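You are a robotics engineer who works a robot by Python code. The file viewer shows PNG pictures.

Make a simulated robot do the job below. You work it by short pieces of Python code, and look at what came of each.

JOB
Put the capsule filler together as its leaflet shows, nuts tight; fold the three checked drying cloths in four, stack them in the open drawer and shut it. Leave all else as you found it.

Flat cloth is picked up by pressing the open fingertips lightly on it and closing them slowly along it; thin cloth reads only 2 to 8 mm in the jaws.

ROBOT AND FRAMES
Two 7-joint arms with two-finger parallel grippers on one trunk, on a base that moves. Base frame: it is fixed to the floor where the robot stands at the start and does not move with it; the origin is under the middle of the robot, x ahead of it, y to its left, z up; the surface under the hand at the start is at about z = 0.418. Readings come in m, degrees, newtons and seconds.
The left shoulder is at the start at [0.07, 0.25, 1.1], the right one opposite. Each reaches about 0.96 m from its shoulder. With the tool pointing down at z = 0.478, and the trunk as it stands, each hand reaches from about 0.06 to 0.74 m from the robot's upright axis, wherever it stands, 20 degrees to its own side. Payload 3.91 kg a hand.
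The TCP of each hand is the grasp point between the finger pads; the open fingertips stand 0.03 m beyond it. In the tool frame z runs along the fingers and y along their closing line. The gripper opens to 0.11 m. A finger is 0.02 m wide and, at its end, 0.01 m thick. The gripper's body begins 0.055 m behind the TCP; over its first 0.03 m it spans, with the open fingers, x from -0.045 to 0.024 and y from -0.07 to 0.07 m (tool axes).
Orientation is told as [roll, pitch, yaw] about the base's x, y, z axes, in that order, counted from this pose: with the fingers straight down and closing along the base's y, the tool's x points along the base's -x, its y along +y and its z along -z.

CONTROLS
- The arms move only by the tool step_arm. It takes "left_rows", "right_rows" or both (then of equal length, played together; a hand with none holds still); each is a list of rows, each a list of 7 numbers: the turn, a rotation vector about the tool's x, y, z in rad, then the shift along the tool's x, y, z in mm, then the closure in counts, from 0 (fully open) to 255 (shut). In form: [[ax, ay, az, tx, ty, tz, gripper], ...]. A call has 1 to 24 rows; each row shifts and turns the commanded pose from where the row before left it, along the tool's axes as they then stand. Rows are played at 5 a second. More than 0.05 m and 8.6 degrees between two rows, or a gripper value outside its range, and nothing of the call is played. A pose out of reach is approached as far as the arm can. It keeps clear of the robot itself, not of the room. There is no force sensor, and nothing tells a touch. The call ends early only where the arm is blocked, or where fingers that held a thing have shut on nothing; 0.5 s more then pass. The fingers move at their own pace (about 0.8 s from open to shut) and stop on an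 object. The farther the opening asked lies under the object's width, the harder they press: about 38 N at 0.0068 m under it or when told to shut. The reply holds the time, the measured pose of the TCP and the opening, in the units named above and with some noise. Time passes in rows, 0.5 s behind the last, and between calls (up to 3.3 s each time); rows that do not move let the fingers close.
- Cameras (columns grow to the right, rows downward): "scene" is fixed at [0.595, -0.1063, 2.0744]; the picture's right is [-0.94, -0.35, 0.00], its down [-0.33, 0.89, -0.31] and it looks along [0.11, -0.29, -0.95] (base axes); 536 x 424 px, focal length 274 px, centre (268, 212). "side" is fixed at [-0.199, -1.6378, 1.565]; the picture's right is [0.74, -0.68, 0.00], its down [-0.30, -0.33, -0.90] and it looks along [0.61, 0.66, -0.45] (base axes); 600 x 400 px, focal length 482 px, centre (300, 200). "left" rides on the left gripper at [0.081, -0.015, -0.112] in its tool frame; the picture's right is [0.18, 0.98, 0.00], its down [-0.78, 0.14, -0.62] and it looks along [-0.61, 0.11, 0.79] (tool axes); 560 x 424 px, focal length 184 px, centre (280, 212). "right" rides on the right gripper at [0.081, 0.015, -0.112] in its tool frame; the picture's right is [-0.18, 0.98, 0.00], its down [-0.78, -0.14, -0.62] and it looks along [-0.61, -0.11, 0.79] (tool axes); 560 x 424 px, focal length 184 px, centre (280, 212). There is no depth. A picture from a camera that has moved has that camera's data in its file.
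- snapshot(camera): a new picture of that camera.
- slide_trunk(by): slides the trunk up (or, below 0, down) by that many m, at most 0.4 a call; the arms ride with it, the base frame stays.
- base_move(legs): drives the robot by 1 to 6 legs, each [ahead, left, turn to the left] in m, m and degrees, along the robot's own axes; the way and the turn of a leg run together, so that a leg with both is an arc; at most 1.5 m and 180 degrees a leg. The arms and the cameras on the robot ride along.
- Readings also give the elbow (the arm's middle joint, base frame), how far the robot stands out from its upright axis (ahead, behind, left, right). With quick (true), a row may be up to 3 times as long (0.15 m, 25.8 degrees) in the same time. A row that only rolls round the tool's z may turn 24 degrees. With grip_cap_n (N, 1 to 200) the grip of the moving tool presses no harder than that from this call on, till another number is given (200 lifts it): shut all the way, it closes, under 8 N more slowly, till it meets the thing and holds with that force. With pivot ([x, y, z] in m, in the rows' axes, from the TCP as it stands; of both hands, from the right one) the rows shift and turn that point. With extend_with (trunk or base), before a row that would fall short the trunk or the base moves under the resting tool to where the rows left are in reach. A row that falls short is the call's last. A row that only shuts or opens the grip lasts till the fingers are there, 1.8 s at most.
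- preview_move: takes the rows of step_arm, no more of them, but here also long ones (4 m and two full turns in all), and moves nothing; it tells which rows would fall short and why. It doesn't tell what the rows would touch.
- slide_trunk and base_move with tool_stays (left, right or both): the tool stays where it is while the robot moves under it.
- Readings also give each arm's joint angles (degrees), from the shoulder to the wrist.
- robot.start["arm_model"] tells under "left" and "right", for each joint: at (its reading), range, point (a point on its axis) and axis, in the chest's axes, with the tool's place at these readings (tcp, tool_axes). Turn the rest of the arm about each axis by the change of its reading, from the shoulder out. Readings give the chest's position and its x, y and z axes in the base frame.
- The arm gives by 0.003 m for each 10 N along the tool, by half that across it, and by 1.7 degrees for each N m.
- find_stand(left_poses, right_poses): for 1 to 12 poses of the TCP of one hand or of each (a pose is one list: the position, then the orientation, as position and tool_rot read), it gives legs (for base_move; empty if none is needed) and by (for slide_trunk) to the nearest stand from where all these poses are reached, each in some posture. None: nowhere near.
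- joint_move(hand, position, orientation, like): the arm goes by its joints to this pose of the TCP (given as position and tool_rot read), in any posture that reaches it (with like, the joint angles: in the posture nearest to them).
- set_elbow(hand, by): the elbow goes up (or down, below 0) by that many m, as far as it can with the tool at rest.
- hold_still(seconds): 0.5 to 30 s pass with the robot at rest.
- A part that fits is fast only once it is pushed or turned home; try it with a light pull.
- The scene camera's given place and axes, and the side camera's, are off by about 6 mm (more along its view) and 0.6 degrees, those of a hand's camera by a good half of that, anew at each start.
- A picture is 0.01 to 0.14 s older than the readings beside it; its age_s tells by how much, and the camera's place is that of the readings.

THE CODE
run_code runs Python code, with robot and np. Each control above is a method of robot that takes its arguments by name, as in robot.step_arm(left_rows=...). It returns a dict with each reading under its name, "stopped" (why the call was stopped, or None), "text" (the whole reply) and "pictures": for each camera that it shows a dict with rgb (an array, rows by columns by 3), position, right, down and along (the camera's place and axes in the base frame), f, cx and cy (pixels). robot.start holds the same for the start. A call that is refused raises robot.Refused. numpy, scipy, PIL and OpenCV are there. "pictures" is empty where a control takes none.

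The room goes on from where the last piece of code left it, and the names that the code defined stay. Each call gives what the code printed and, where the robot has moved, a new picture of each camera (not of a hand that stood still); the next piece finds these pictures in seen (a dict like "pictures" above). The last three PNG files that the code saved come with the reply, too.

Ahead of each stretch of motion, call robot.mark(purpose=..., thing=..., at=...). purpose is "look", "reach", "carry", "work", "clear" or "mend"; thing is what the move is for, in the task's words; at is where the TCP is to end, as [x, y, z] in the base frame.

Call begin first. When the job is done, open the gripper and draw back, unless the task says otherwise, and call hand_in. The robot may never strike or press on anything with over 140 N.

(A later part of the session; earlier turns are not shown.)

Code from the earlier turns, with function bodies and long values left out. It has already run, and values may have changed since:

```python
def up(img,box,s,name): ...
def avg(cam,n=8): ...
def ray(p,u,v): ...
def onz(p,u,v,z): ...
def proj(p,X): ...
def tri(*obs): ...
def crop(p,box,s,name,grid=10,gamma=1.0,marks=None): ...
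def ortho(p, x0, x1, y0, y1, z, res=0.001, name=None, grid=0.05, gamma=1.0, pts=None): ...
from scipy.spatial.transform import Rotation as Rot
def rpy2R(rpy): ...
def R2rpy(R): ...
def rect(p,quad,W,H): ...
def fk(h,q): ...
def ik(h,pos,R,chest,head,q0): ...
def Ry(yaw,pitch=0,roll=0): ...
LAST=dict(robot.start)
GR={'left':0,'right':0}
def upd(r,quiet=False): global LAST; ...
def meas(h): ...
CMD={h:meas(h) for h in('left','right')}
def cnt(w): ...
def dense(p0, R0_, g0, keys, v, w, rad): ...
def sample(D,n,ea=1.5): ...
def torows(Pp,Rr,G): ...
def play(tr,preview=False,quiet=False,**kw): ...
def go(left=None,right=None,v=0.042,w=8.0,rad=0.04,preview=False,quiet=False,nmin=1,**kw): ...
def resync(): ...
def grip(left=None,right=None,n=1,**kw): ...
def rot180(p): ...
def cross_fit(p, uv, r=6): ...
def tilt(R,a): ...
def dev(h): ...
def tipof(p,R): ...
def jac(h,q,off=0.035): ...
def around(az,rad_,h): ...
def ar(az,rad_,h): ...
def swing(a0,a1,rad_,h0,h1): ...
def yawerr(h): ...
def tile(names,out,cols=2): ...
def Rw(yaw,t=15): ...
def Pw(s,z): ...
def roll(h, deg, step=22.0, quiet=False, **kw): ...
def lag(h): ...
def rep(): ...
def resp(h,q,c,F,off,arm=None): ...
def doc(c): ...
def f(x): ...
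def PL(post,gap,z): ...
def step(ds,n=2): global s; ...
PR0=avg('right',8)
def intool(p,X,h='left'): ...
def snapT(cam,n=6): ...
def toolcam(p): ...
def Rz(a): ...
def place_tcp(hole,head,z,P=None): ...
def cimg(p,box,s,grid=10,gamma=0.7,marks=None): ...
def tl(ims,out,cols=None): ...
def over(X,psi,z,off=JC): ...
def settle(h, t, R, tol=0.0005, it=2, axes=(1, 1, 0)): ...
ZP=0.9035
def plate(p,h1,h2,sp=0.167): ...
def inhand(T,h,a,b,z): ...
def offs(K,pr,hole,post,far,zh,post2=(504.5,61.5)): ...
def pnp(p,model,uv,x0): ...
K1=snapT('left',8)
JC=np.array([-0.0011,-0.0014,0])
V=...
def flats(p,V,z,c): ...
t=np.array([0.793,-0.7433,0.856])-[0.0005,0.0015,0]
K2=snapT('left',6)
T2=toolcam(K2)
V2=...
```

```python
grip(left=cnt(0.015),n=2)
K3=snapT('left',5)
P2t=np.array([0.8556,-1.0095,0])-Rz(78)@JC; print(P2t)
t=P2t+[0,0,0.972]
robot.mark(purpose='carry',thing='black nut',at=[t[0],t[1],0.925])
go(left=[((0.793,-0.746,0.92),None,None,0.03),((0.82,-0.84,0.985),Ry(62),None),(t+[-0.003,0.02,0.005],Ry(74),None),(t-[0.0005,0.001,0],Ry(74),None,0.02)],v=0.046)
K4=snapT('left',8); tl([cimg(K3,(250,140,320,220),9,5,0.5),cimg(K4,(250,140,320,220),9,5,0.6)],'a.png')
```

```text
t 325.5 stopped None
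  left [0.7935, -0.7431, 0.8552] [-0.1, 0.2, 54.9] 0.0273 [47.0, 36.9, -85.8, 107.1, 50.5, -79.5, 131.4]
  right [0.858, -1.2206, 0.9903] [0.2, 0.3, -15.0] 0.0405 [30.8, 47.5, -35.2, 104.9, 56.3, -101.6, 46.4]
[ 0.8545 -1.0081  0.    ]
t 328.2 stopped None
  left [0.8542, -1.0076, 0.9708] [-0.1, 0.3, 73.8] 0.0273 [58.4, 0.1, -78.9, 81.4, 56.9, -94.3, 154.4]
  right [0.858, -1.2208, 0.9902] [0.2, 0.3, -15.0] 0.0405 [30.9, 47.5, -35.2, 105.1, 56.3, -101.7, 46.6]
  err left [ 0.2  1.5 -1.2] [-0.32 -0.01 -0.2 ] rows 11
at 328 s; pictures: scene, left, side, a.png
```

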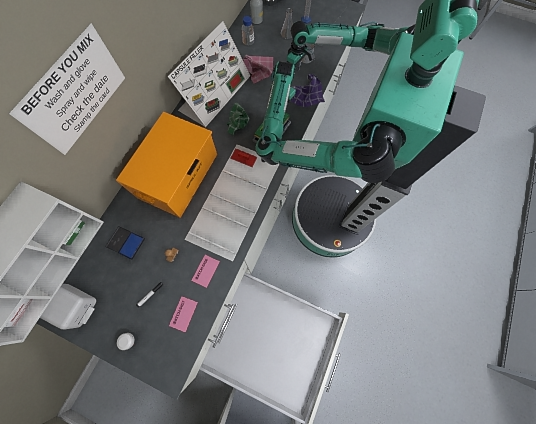

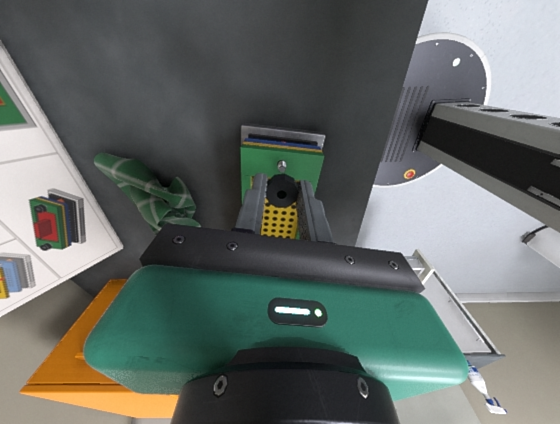

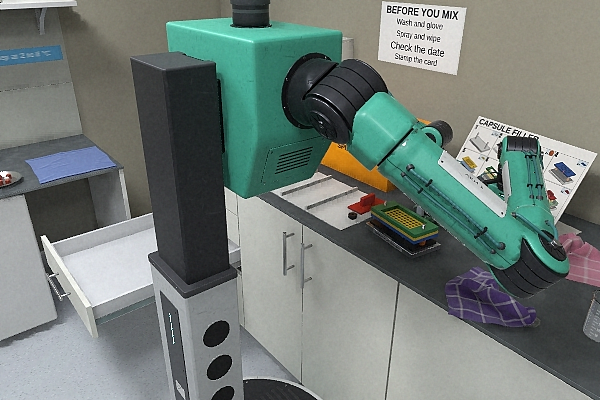

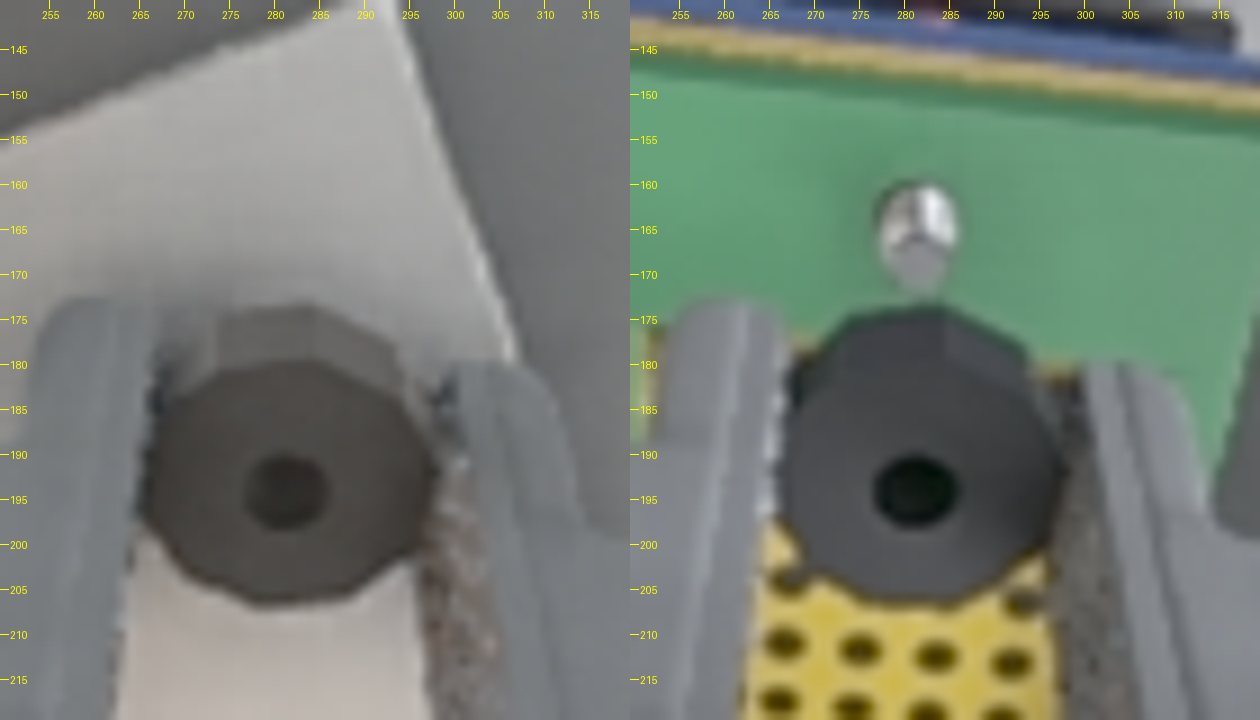

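```python
T4=toolcam(K4)
for zn,zp in ((-0.0187,0.9035),(-0.0187,0.9065),(-0.0215,0.9035)):
    print(onz(T4,281.1,194.1,zn),onz(K4,281.4,169,zp),onz(K4,281.4,169,zp)-Rz(254)@JC)
NB=onz(T4,281.1,194.1,-0.020); Pm=onz(K4,281.4,169,0.9050)
t=over(Pm,74,0.941,NB); print(t)
go(left=[(t-[0.0002,0.0013,0],None,None,0.012)],quiet=True); print(meas('left')[0]-t)
K5=snapT('left',5); pr=avg('right',6)
tl([cimg(K5,(250,140,320,220),8,5,0.5),cimg(pr,(470,20,560,100),8,10,0.5,marks=[(504.5,61.5)])],'a.png')
```

```text
[-0.001  -0.0008 -0.0187] [ 0.8531 -1.0071  0.9035] [ 0.8541 -1.0086  0.9035]
[-0.001  -0.0008 -0.0187] [ 0.853  -1.0085  0.9065] [ 0.854  -1.0099  0.9065]
[-0.0027 -0.0011 -0.0215] [ 0.8531 -1.0071  0.9035] [ 0.8541 -1.0086  0.9035]
[ 0.8535 -1.0097  0.941 ]
[-0.0001  0.     -0.0003]
at 330 s; pictures: scene, left, side, a.png
```

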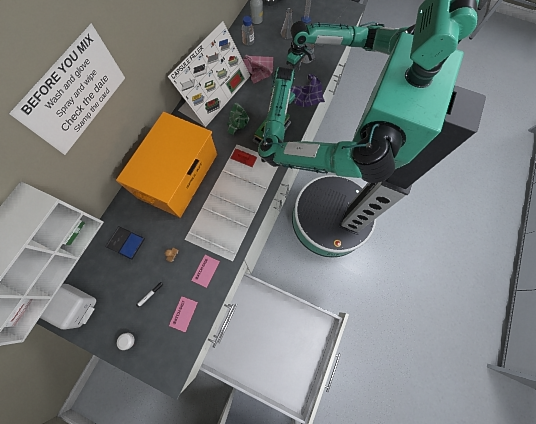

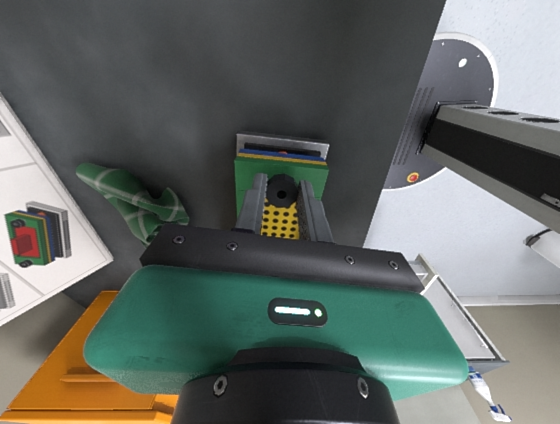

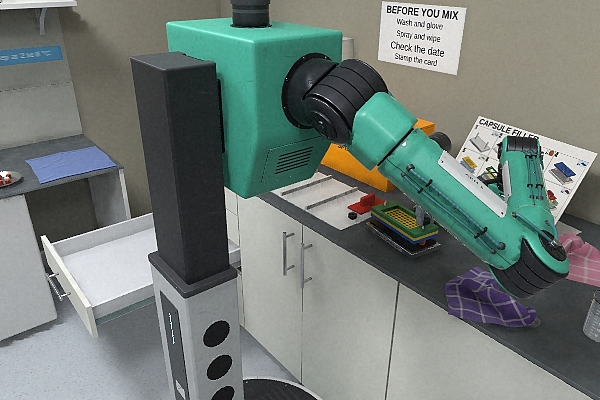

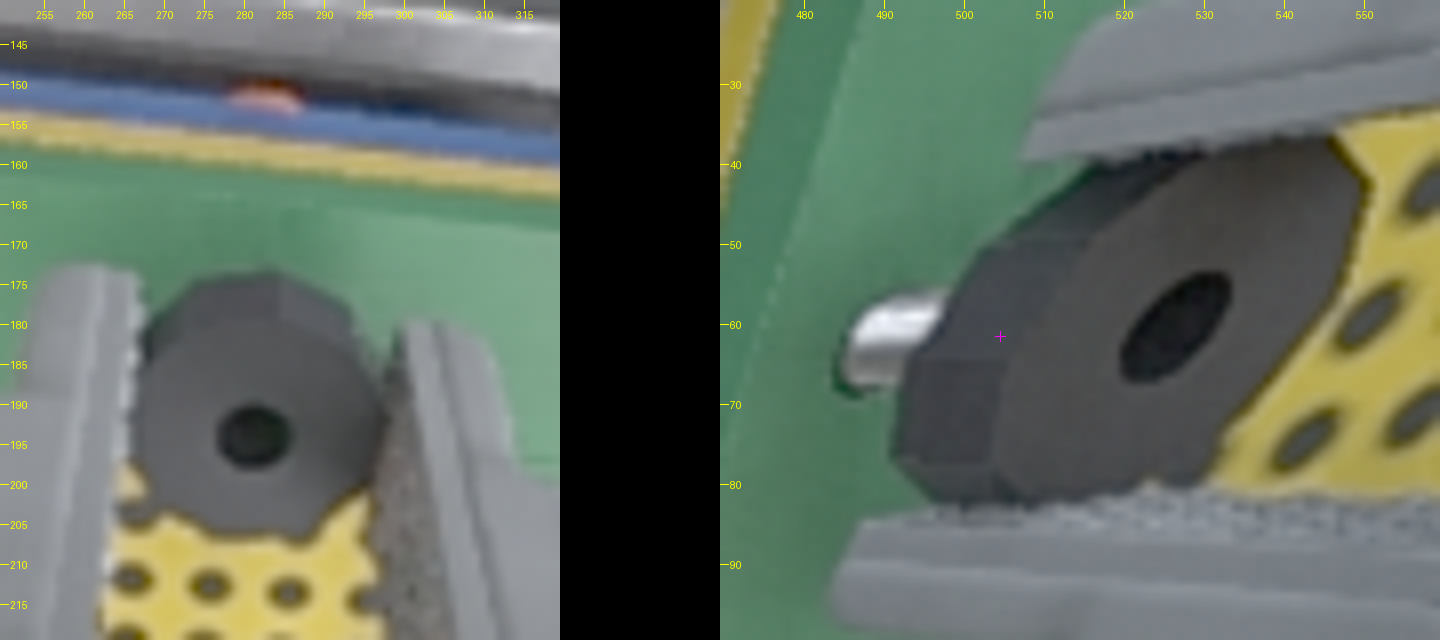

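```python
for h in (0.012,0.014,0.016,0.018,0.020):
    print(h,'R',((onz(pr,526.4,60.3,ZP+h)-onz(pr,504.5,61.5,ZP))*1000).round(1),'L',((onz(K5,281.1,194.1,0.905+h)-Pm)*1000).round(1),'L2',((onz(K5,281.1,194.1,0.9035+h)-onz(K4,281.4,169,0.9035))*1000).round(1))
```

```text
0.012 R [ 1.9  4.9 12. ] L [-0.   2.5 12. ] L2 [-0.   2.7 12. ]
0.014 R [ 1.1  3.  14. ] L [-0.2  1.2 14. ] L2 [-0.1  1.5 14. ]
0.016 R [ 0.3  1.1 16. ] L [-0.3 -0.  16. ] L2 [-0.2  0.2 16. ]
0.018 R [-0.5 -0.8 18. ] L [-0.4 -1.3 18. ] L2 [-0.4 -1.  18. ]
0.02 R [-1.4 -2.7 20. ] L [-0.5 -2.5 20. ] L2 [-0.5 -2.3 20. ]
at 330 s; pictures: none, as the robot has not moved
```

```python
robot.mark(purpose='work',thing='black nut (screw down)',at=[t[0],t[1],0.922])
tc=CMD['left'][0]+[0.0001,0.0003,0]; tc[2]=0.930
go(left=[(tc,None,None,0.004)])
K5=snapT('left',4); pr=avg('right',4)
tl([cimg(K5,(250,140,320,220),8,5,0.5),cimg(pr,(470,20,560,100),8,10,0.5,marks=[(504.5,61.5)])],'a.png')
```

```text
t 331.4 stopped None
  left [0.8536, -1.0097, 0.9385] [-0.3, 0.3, 73.7] 0.0273 [56.1, -0.6, -80.0, 78.0, 54.6, -91.3, 152.6]
  right [0.8572, -1.2206, 0.9905] [0.2, 0.3, -15.0] 0.0405 [30.9, 47.4, -35.3, 104.9, 56.2, -101.6, 46.5]
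  err left [0.2 1.  8.5] [-0.37 -0.2  -0.3 ] rows 5
at 331 s; pictures: scene, side, a.png
```

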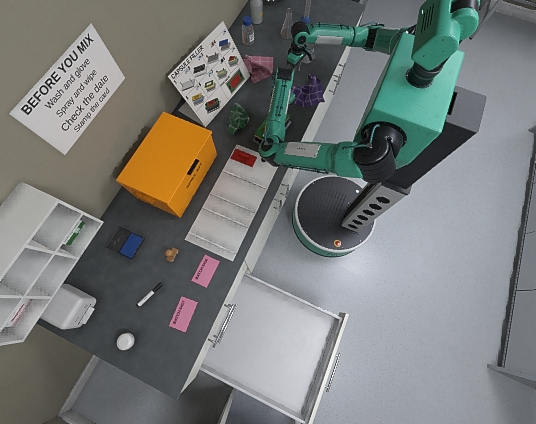

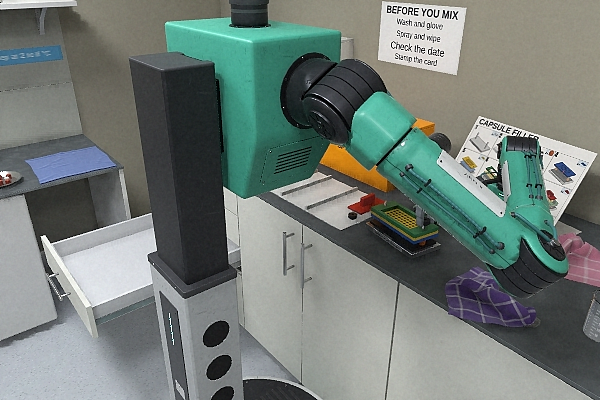

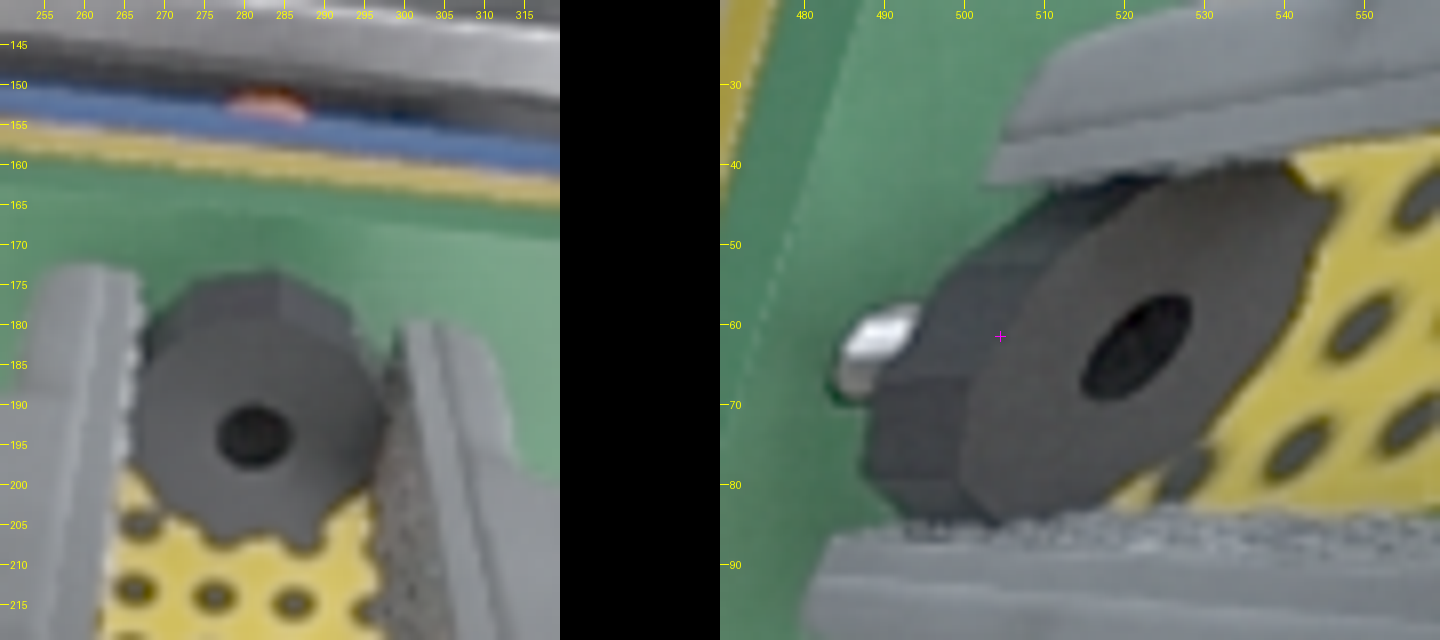

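```python
crop(pr,(478,32,552,92),16,'a.png',grid=5,gamma=0.45)
print('hole in frame',onz(pr,489.8,64,0.890),'old post top',onz(PR0,505.5,61.3,ZP))
for h in (0.010,0.012,0.014,0.016):
    z=ZP+h; c=onz(pr,521.5,62.8,z); print(h,c,[np.linalg.norm(onz(pr,*v,z)-c).round(4) for v in ((510,51.5),(500.7,66.3),(499,78.5),(543,58.5),(546.5,44.5))],'L',((onz(K5,281.1,194.1,0.9035+h)-onz(K4,281.4,169,0.9035))*1000).round(1))
```

```text
hole in frame [ 0.8599 -1.0136  0.89  ] old post top [ 0.8587 -1.0136  0.9035]
0.01 [ 0.8614 -1.0099  0.9135] [np.float64(0.0159), np.float64(0.0152), np.float64(0.0147), np.float64(0.0151), np.float64(0.015)] L [ 0.3  2.1 10. ]
0.012 [ 0.8605 -1.0118  0.9155] [np.float64(0.0158), np.float64(0.015), np.float64(0.0145), np.float64(0.015), np.float64(0.0149)] L [ 0.1  0.9 12. ]
0.014 [ 0.8597 -1.0137  0.9175] [np.float64(0.0156), np.float64(0.0149), np.float64(0.0144), np.float64(0.0148), np.float64(0.0147)] L [ 0.  -0.4 14. ]
0.016 [ 0.8589 -1.0155  0.9195] [np.float64(0.0154), np.float64(0.0147), np.float64(0.0142), np.float64(0.0146), np.float64(0.0145)] L [-0.1 -1.6 16. ]
at 331 s; pictures: a.png
```

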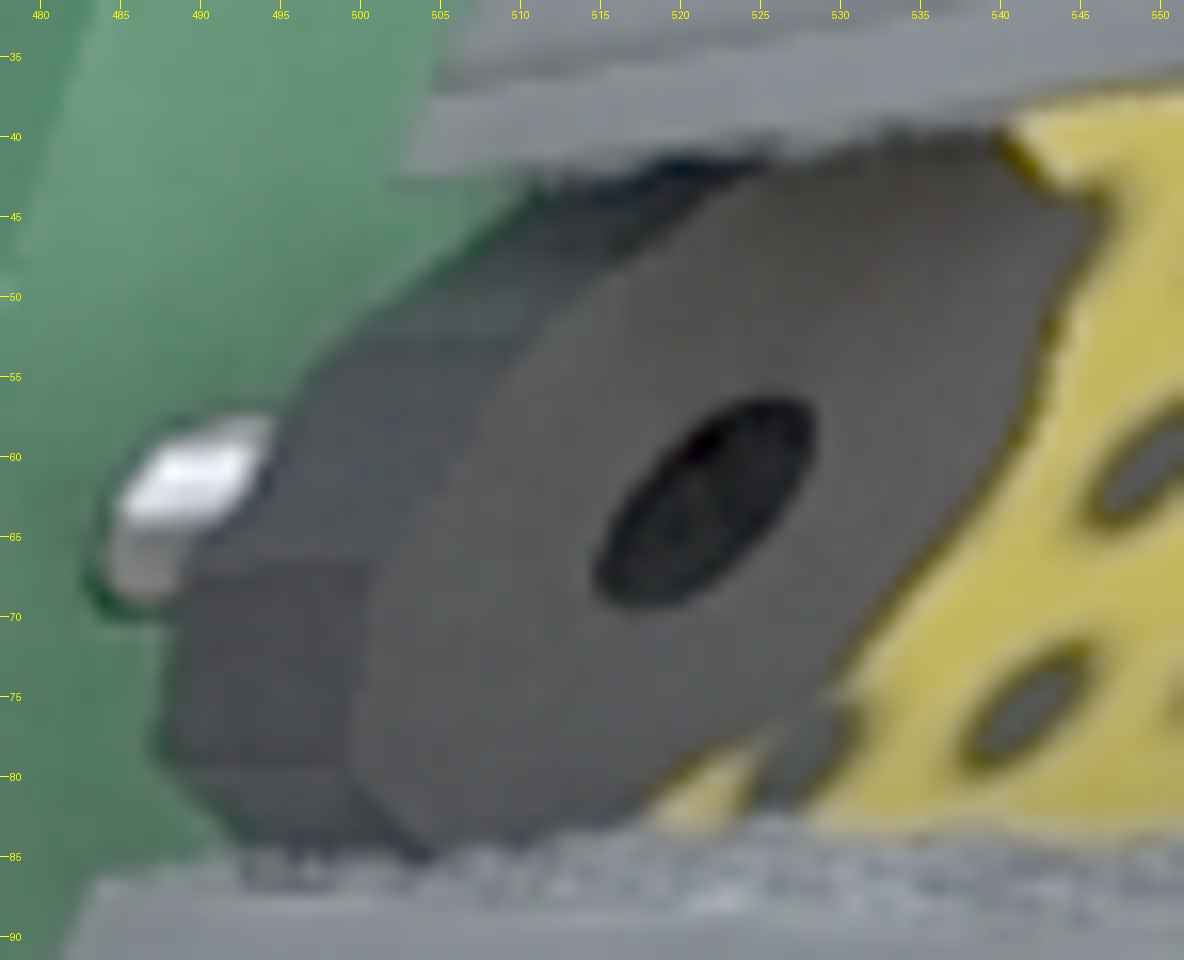

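```python
tc[2]=0.9335; go(left=[(tc,None,None)],quiet=True)
def st(h='left'): print('t',LAST['time_s'],'pos',LAST[h+'_position'],'rot',LAST[h+'_tool_rot'],'dev',dev(h).round(1),'lag',lag(h),'w',LAST[h+'_gripper_width'],'j7',LAST[h+'_joint angles'][6])
st()
roll('left',-110,quiet=True); st()
K5=snapT('left',4); pr=avg('right',4)
tl([cimg(K5,(250,140,320,220),8,5,0.5),cimg(pr,(470,20,560,100),8,10,0.5,marks=[(504.5,61.5)])],'a.png')
```

```text
t 331.9 pos [0.8538, -1.0098, 0.9386] rot [-0.1, 0.3, 73.7] dev [0.4 0.9 5.1] lag [0.1 0.3 0.3] w 0.0273 j7 152.7
t 333.4 pos [0.8532, -1.0102, 0.939] rot [-0.2, 0.1, -35.9] dev [-0.2  0.5  5.5] lag [ 0.2  0.1 -0.1] w 0.0273 j7 48.5
at 333 s; pictures: scene, left, side, a.png
```

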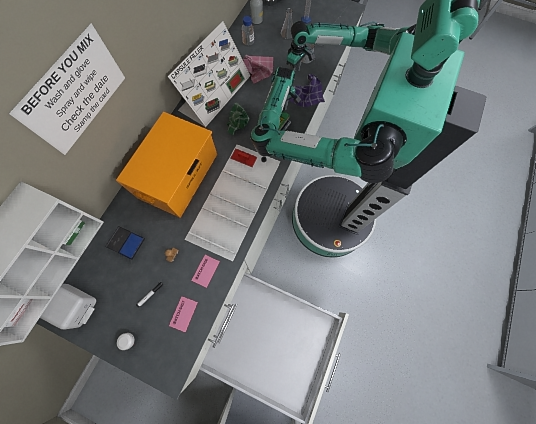

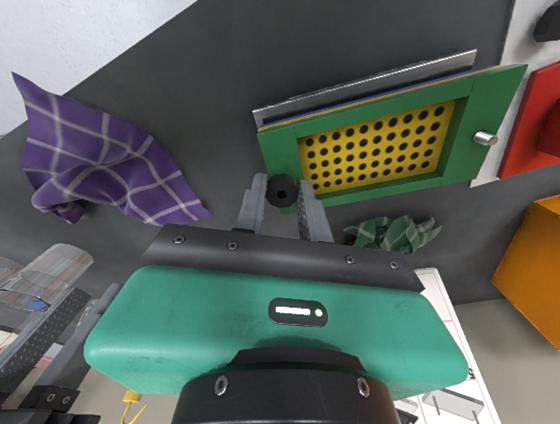

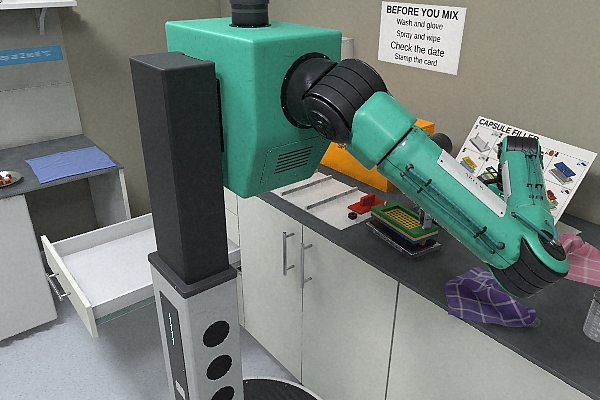

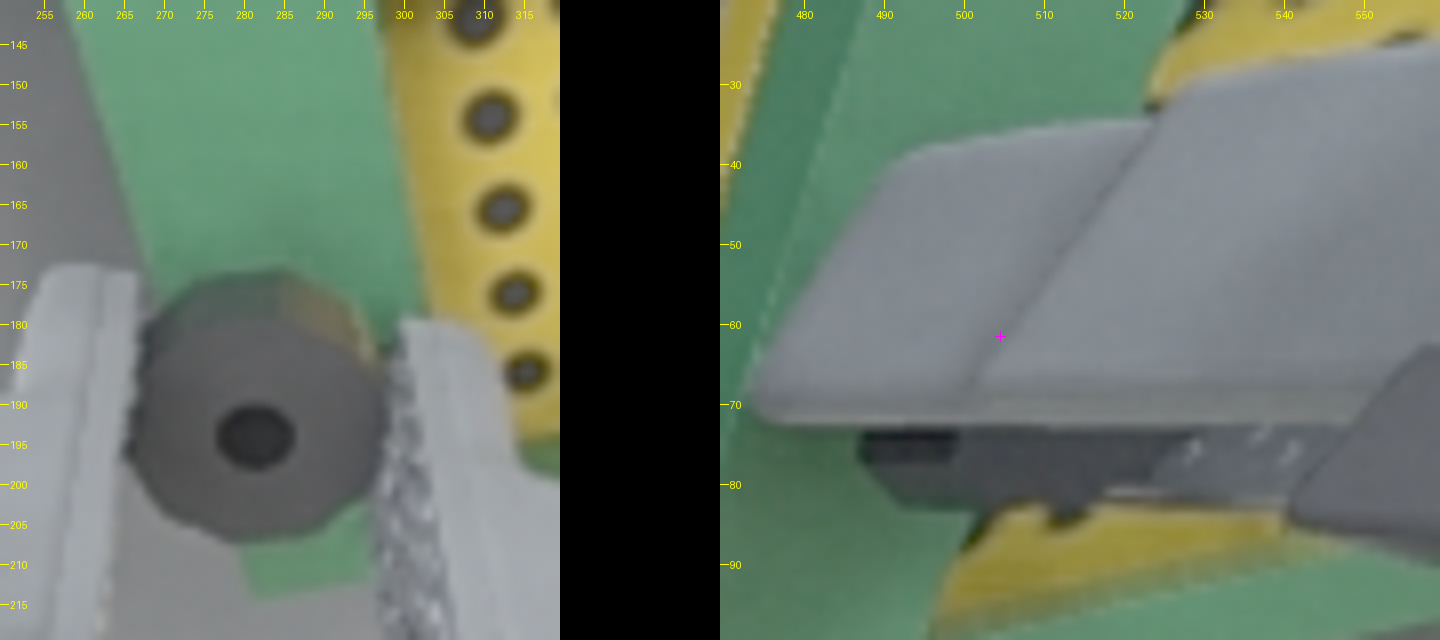

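```python
ortho(K5,0.79,0.95,-1.05,-0.82,0.890,0.0002,'a.png',grid=0.01,gamma=0.7)
for h in (0.010,0.012,0.014): print(h,onz(K5,281.3,194.1,ZP+h))
```

```text
0.01 [ 0.8586 -1.0117  0.9135]
0.012 [ 0.8574 -1.0112  0.9155]
0.014 [ 0.8563 -1.0106  0.9175]
at 333 s; pictures: a.png
```

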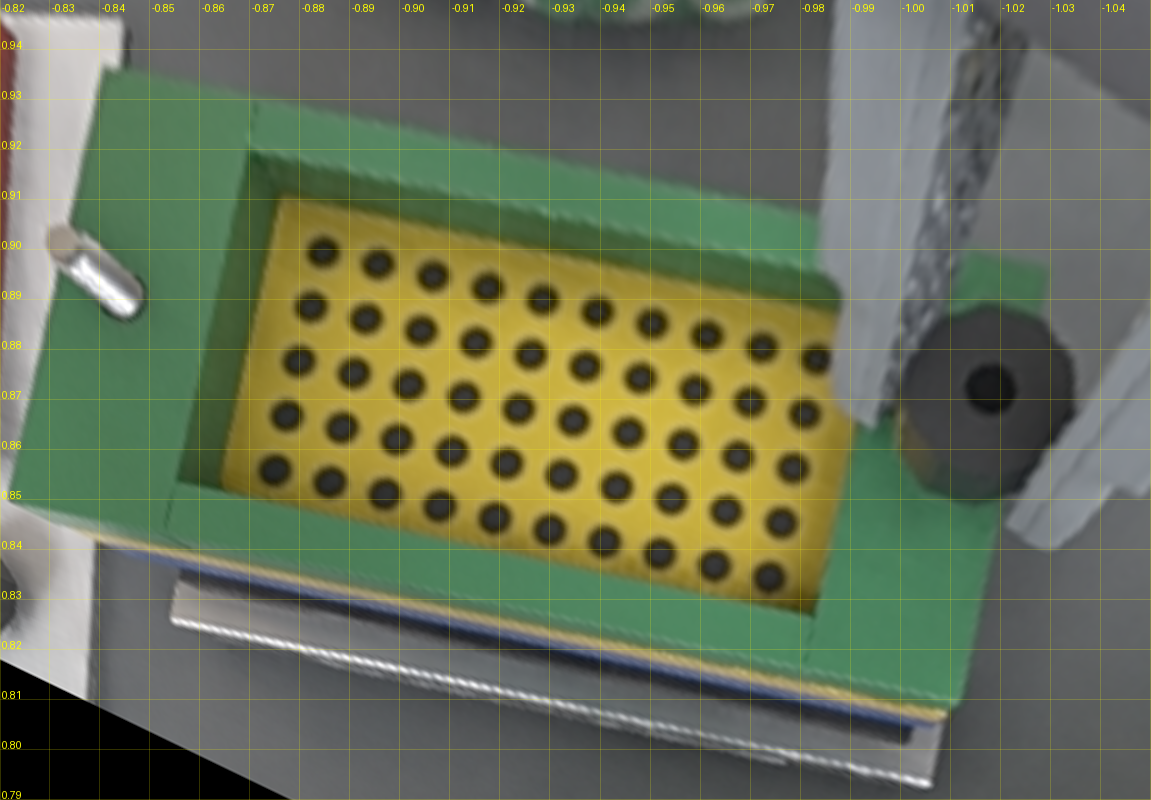

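```python
robot.mark(purpose='mend',thing='black nut (centre on the post)',at=[0.8521,-1.0061,0.938])
a=CMD['left'][0].copy(); a[2]=0.941
b=np.array([0.8521,-1.0061,0.941])-[0.0,0.0003,0]
go(left=[(a,None,None,0.005),(b,None,None,0.003)],rad=0.001,quiet=True); st()
K5=snapT('left',6); print(onz(K5,281.3,194.1,K5['tool'][0][2]-0.0235))
ortho(K5,0.80,0.91,-1.05,-0.95,0.890,0.00012,'a.png',grid=0.005,gamma=0.7)
```

```text
t 334.7 pos [0.8528, -1.005, 0.9409] rot [-0.2, 0.1, -36.0] dev [ 0.7  1.4 -0.1] lag [ 0.2  0.1 -0. ] w 0.0273 j7 48.9
[ 0.8571 -1.0057  0.9174]
at 335 s; pictures: scene, left, side, a.png
```

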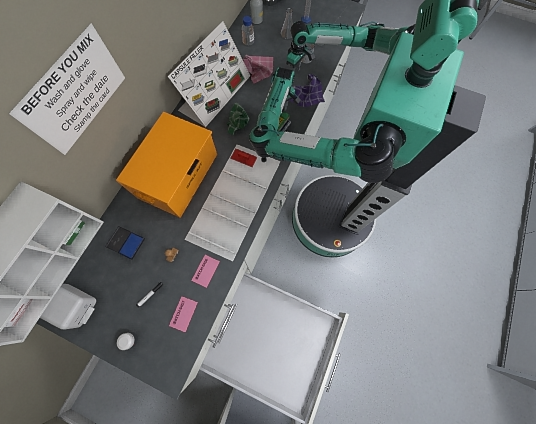

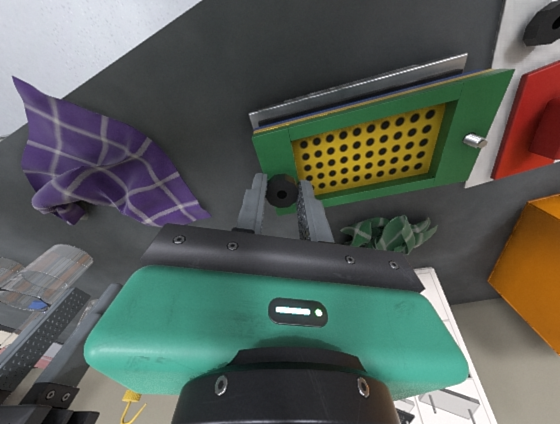

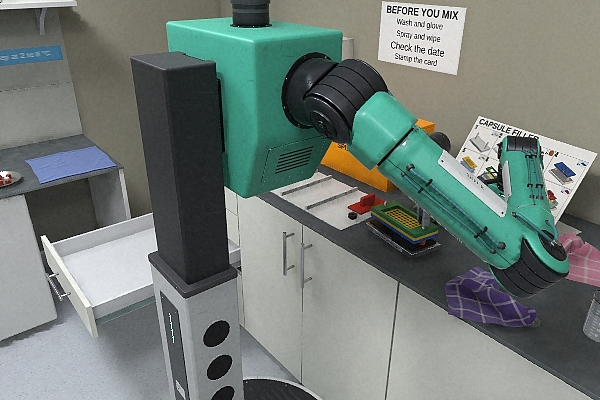

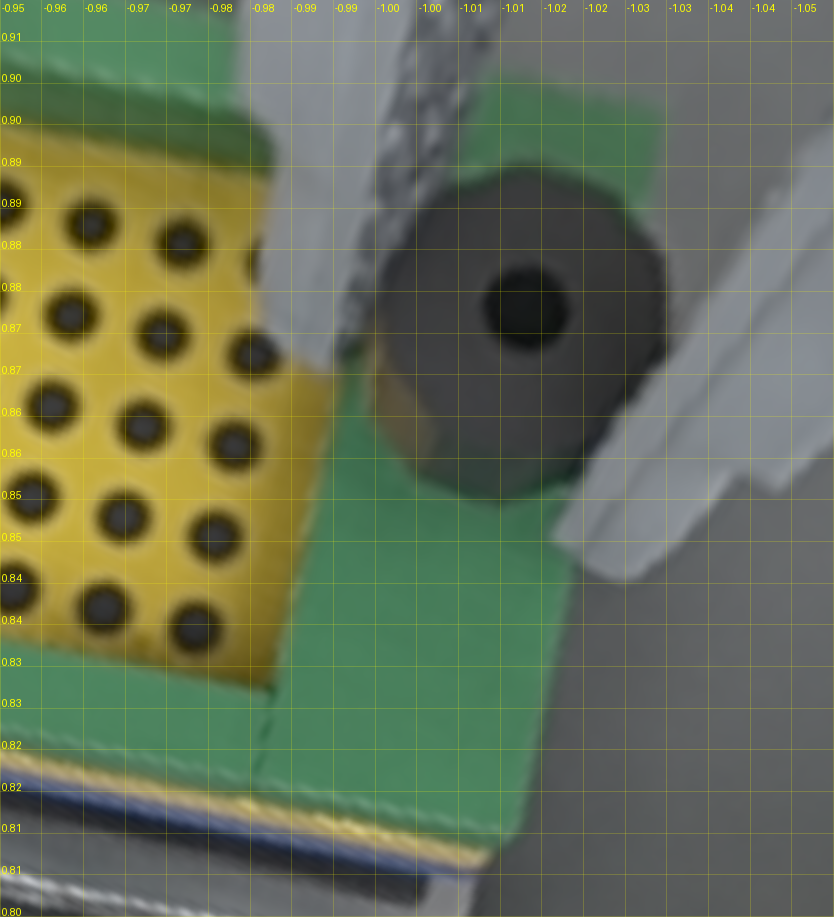

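```python
b=CMD['left'][0]+[-0.0009,-0.0012,0]; c=b.copy(); c[2]=0.932
go(left=[(b,None,None,0.002),(c,None,None,0.003)],rad=0.001,quiet=True); st()
K5=snapT('left',6); print(onz(K5,281.3,194.1,K5['tool'][0][2]-0.0235))
tl([cimg(K5,(250,140,320,220),8,5,0.5)],'a.png')
```

```text
t 335.9 pos [0.8512, -1.0061, 0.9387] rot [-0.1, 0.0, -36.1] dev [0.  1.5 6.7] lag [0.1 0.  0.1] w 0.0273 j7 48.7
[ 0.8558 -1.0068  0.9152]
at 336 s; pictures: scene, side, a.png
```

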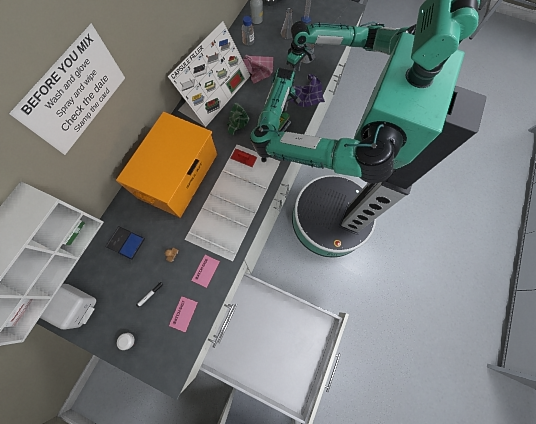

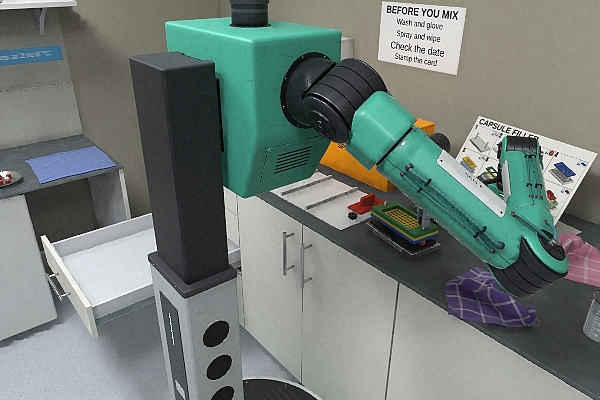

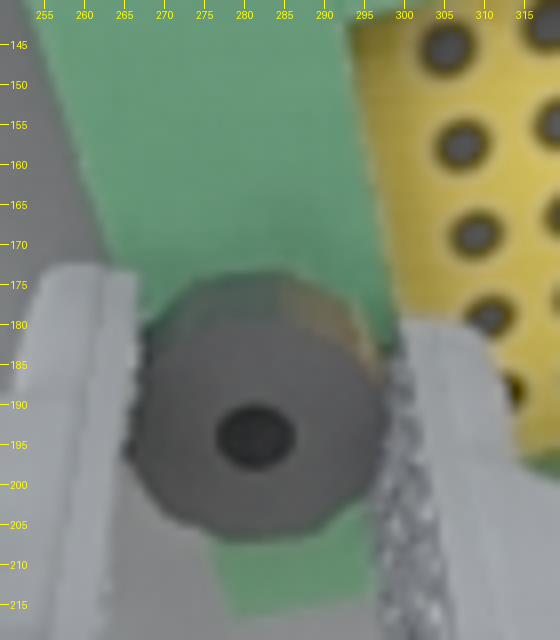

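```python
def turn_about(h,deg,off,dz=0.0,step=8.4):
    # turn about a vertical axis through the tool point off; deg<0 is clockwise from above
    p0,R0=CMD[h]; piv=p0+R0@np.array(off); n=int(np.ceil(abs(deg)/step))
    Rr=np.array([R0@Rot.from_rotvec([0,0,-np.radians(deg)*i/n]).as_matrix() for i in range(n+1)])
    Pp=np.array([piv-Rr[i]@np.array(off)+[0,0,dz*i/n] for i in range(n+1)])
    return play({h:(Pp,Rr,np.full(n+1,GR[h]))},quiet=True)
robot.mark(purpose='work',thing='black nut (screw down)',at=[0.854,-1.008,0.93])
turn_about('left',-75,[-0.0028,0,0],dz=0.001); st()
K5=snapT('left',4); pr=avg('right',4)
tl([cimg(K5,(250,140,320,220),8,5,0.5),cimg(pr,(470,20,560,100),8,10,0.5,marks=[(504.5,61.5)])],'a.png')
```

```text
t 338.2 pos [0.8544, -1.0069, 0.9329] rot [0.1, -0.7, -110.9] dev [-0.1 -0.3 -0.1] lag [-0.1 -0.7 -0.1] w 0.0273 j7 -24.6
at 338 s; pictures: scene, left, side, a.png
```

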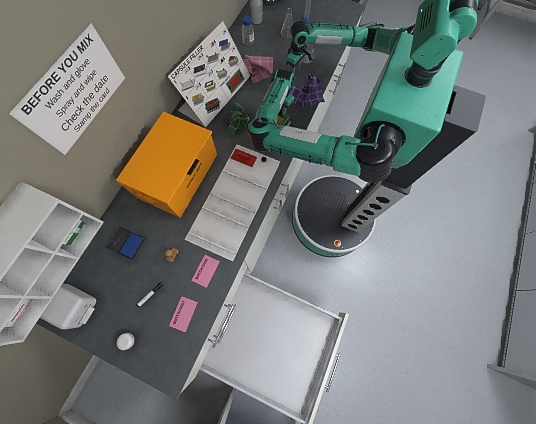

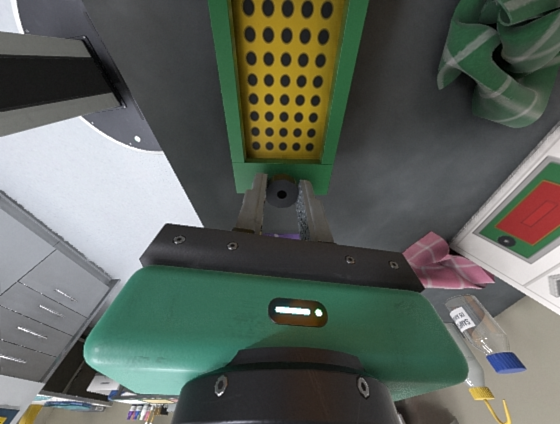

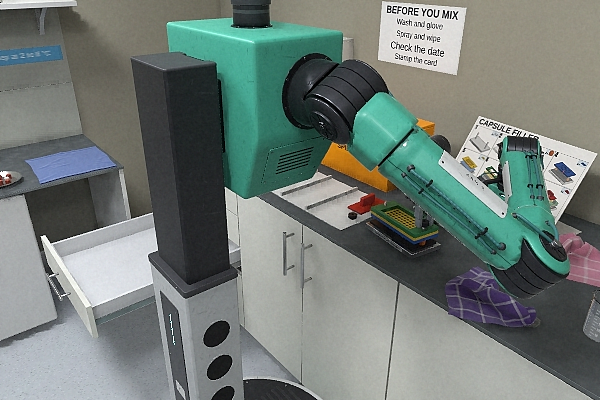

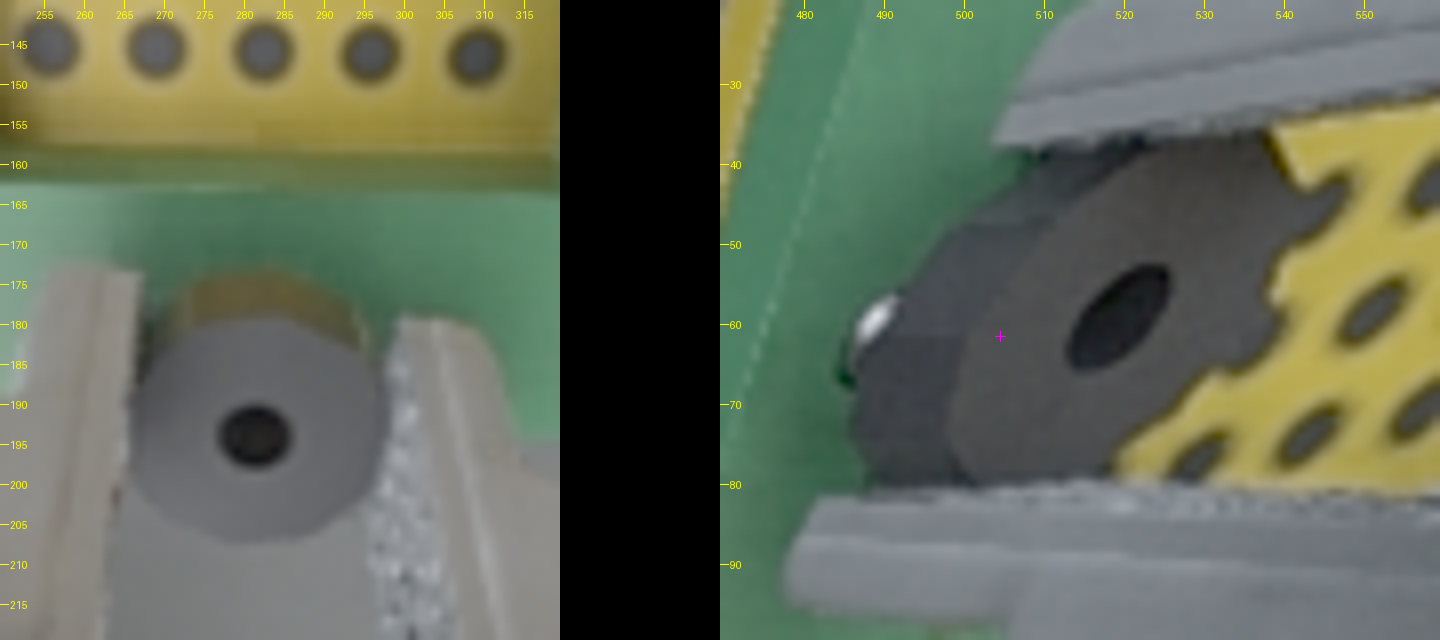

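```python
print(K5['tool'][0])
for h in (0.004,0.006,0.008,0.010,0.012,0.014):
    print(h,'R',((onz(pr,519.3,59.2,ZP+h)-onz(pr,504.5,61.3,ZP))*1000).round(1),'L',((onz(K5,281.2,194.1,ZP+h)-np.array([0.8556,-1.0095,ZP]))*1000).round(1))
print('window edge',onz(K5,281,162.8,0.890), 'expected',np.array([0.8556,-1.0095])+0.0181*np.array([0.2,0.98]))
crop(pr,(478,32,552,92),14,'a.png',grid=5,gamma=0.45)
pd=avg('side',10); crop(pd,(400,200,450,250),16,'b.png',grid=5,gamma=0.7)
```

```text
[ 0.8544 -1.0069  0.9329]
0.004 R [2.  7.1 4. ] L [-0.8 -3.1  4. ]
0.006 R [1.3 5.3 6. ] L [-0.5 -1.8  6. ]
0.008 R [0.5 3.4 8. ] L [-0.3 -0.5  8. ]
0.01 R [-0.3  1.6 10. ] L [-0.1  0.7 10. ]
0.012 R [-1.1 -0.3 12. ] L [ 0.2  2.  12. ]
0.014 R [-1.9 -2.1 14. ] L [ 0.4  3.3 14. ]
window edge [ 0.8586 -0.9913  0.89  ] expected [ 0.8592 -0.9918]
at 338 s; pictures: a.png, b.png
```

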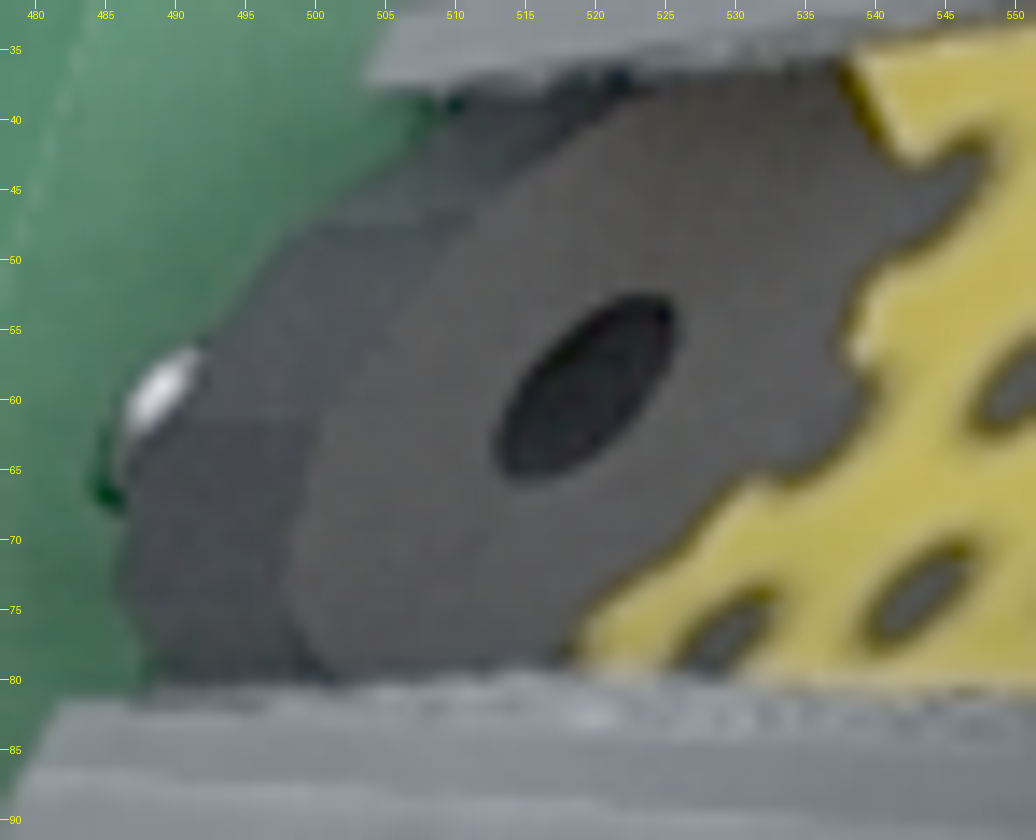

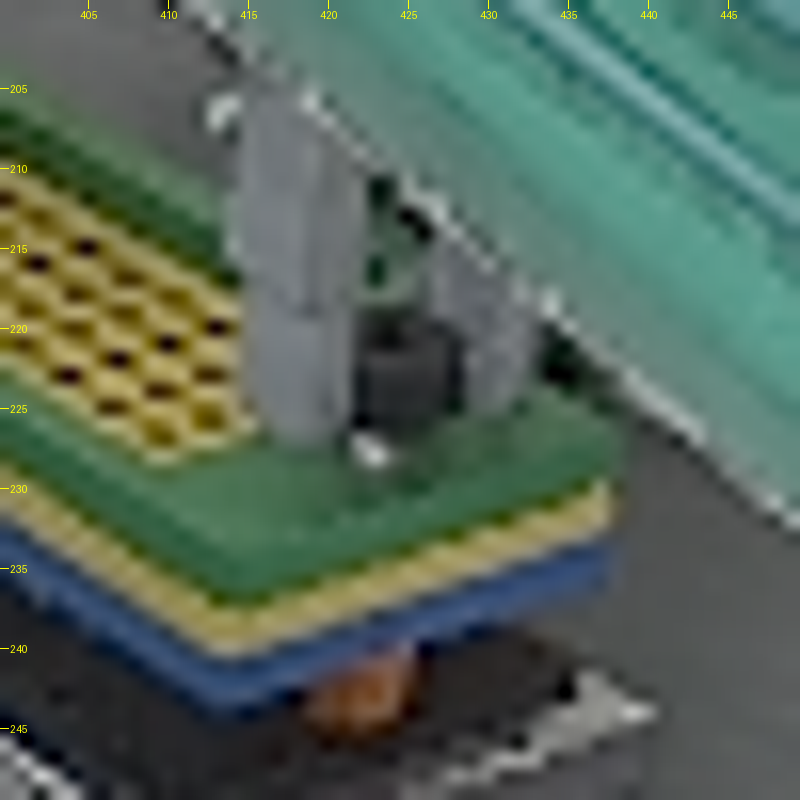

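```python
c=CMD['left'][0]+[0.0003,-0.0003,-0.0045]
go(left=[(c,None,None,0.003)],quiet=True); st()
```

```text
t 339.1 pos [0.8541, -1.0076, 0.9288] rot [0.0, -0.3, -111.0] dev [-0.7 -0.7  0.3] lag [-0.  -0.3  0. ] w 0.0273 j7 -24.8
at 339 s; pictures: scene, left, side
```

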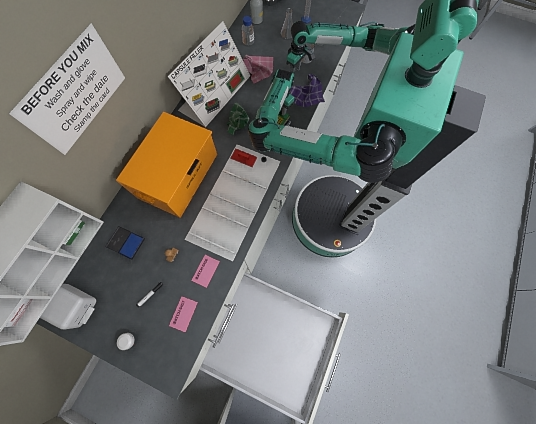

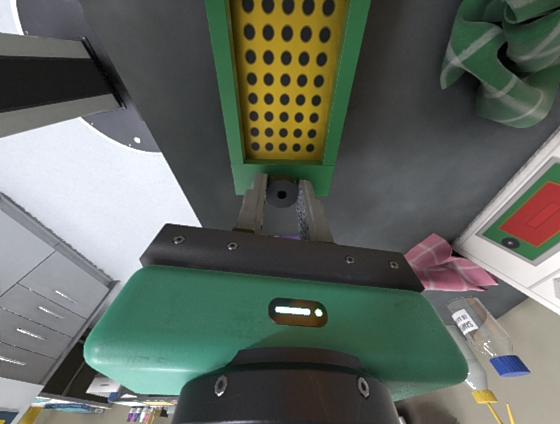

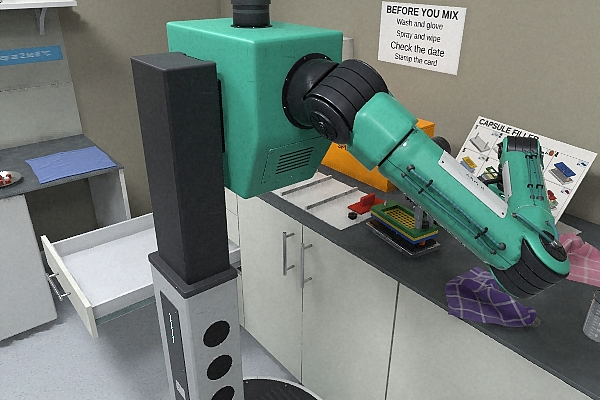

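```python
c=CMD['left'][0]+[0,0,-0.008]
go(left=[(c,None,None,0.004)],quiet=True); st()
K5=snapT('left',4); pr=avg('right',4)
tl([cimg(K5,(250,140,320,220),8,5,0.5),cimg(pr,(470,20,560,100),8,10,0.5,marks=[(504.5,61.5)])],'a.png')
```

```text
t 339.9 pos [0.8541, -1.0076, 0.9288] rot [0.0, -0.3, -111.0] dev [-0.7 -0.7  8.3] lag [-0.  -0.3 -0. ] w 0.0273 j7 -25.1
at 340 s; pictures: scene, side, a.png
```

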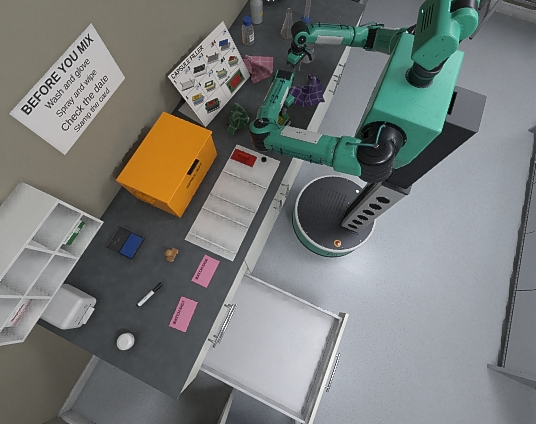

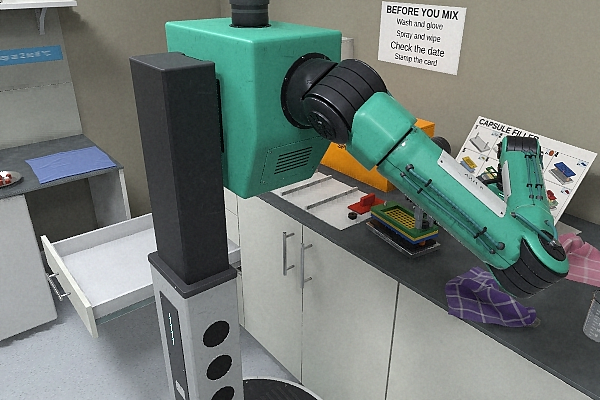

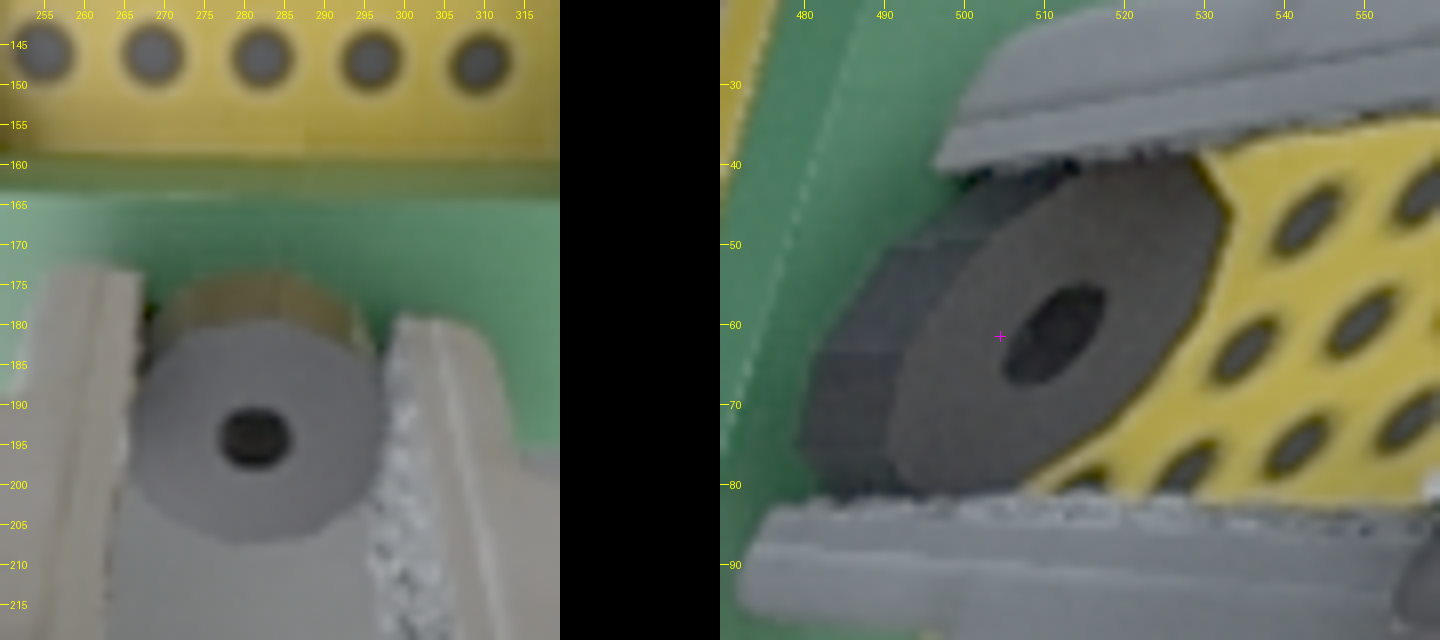

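```python
c=CMD['left'][0]+[-0.0005,-0.0005,0.0035]
go(left=[(c,None,None)],quiet=True); st()
roll('left',-132,quiet=True); st()
K5=snapT('left',4); pr=avg('right',4)
tl([cimg(K5,(250,140,320,220),8,5,0.5),cimg(pr,(470,20,560,100),8,10,0.5,marks=[(504.5,61.5)])],'a.png')
```

```text
t 340.4 pos [0.8541, -1.0076, 0.9288] rot [0.0, -0.3, -111.0] dev [-0.2 -0.2  4.8] lag [-0.  -0.3  0. ] w 0.0273 j7 -25.0
t 341.9 pos [0.8544, -1.008, 0.9287] rot [0.2, 0.4, 117.1] dev [ 0.1 -0.6  4.7] lag [-0.2  0.4 -0.1] w 0.0273 j7 -155.2
at 342 s; pictures: scene, left, side, a.png
```

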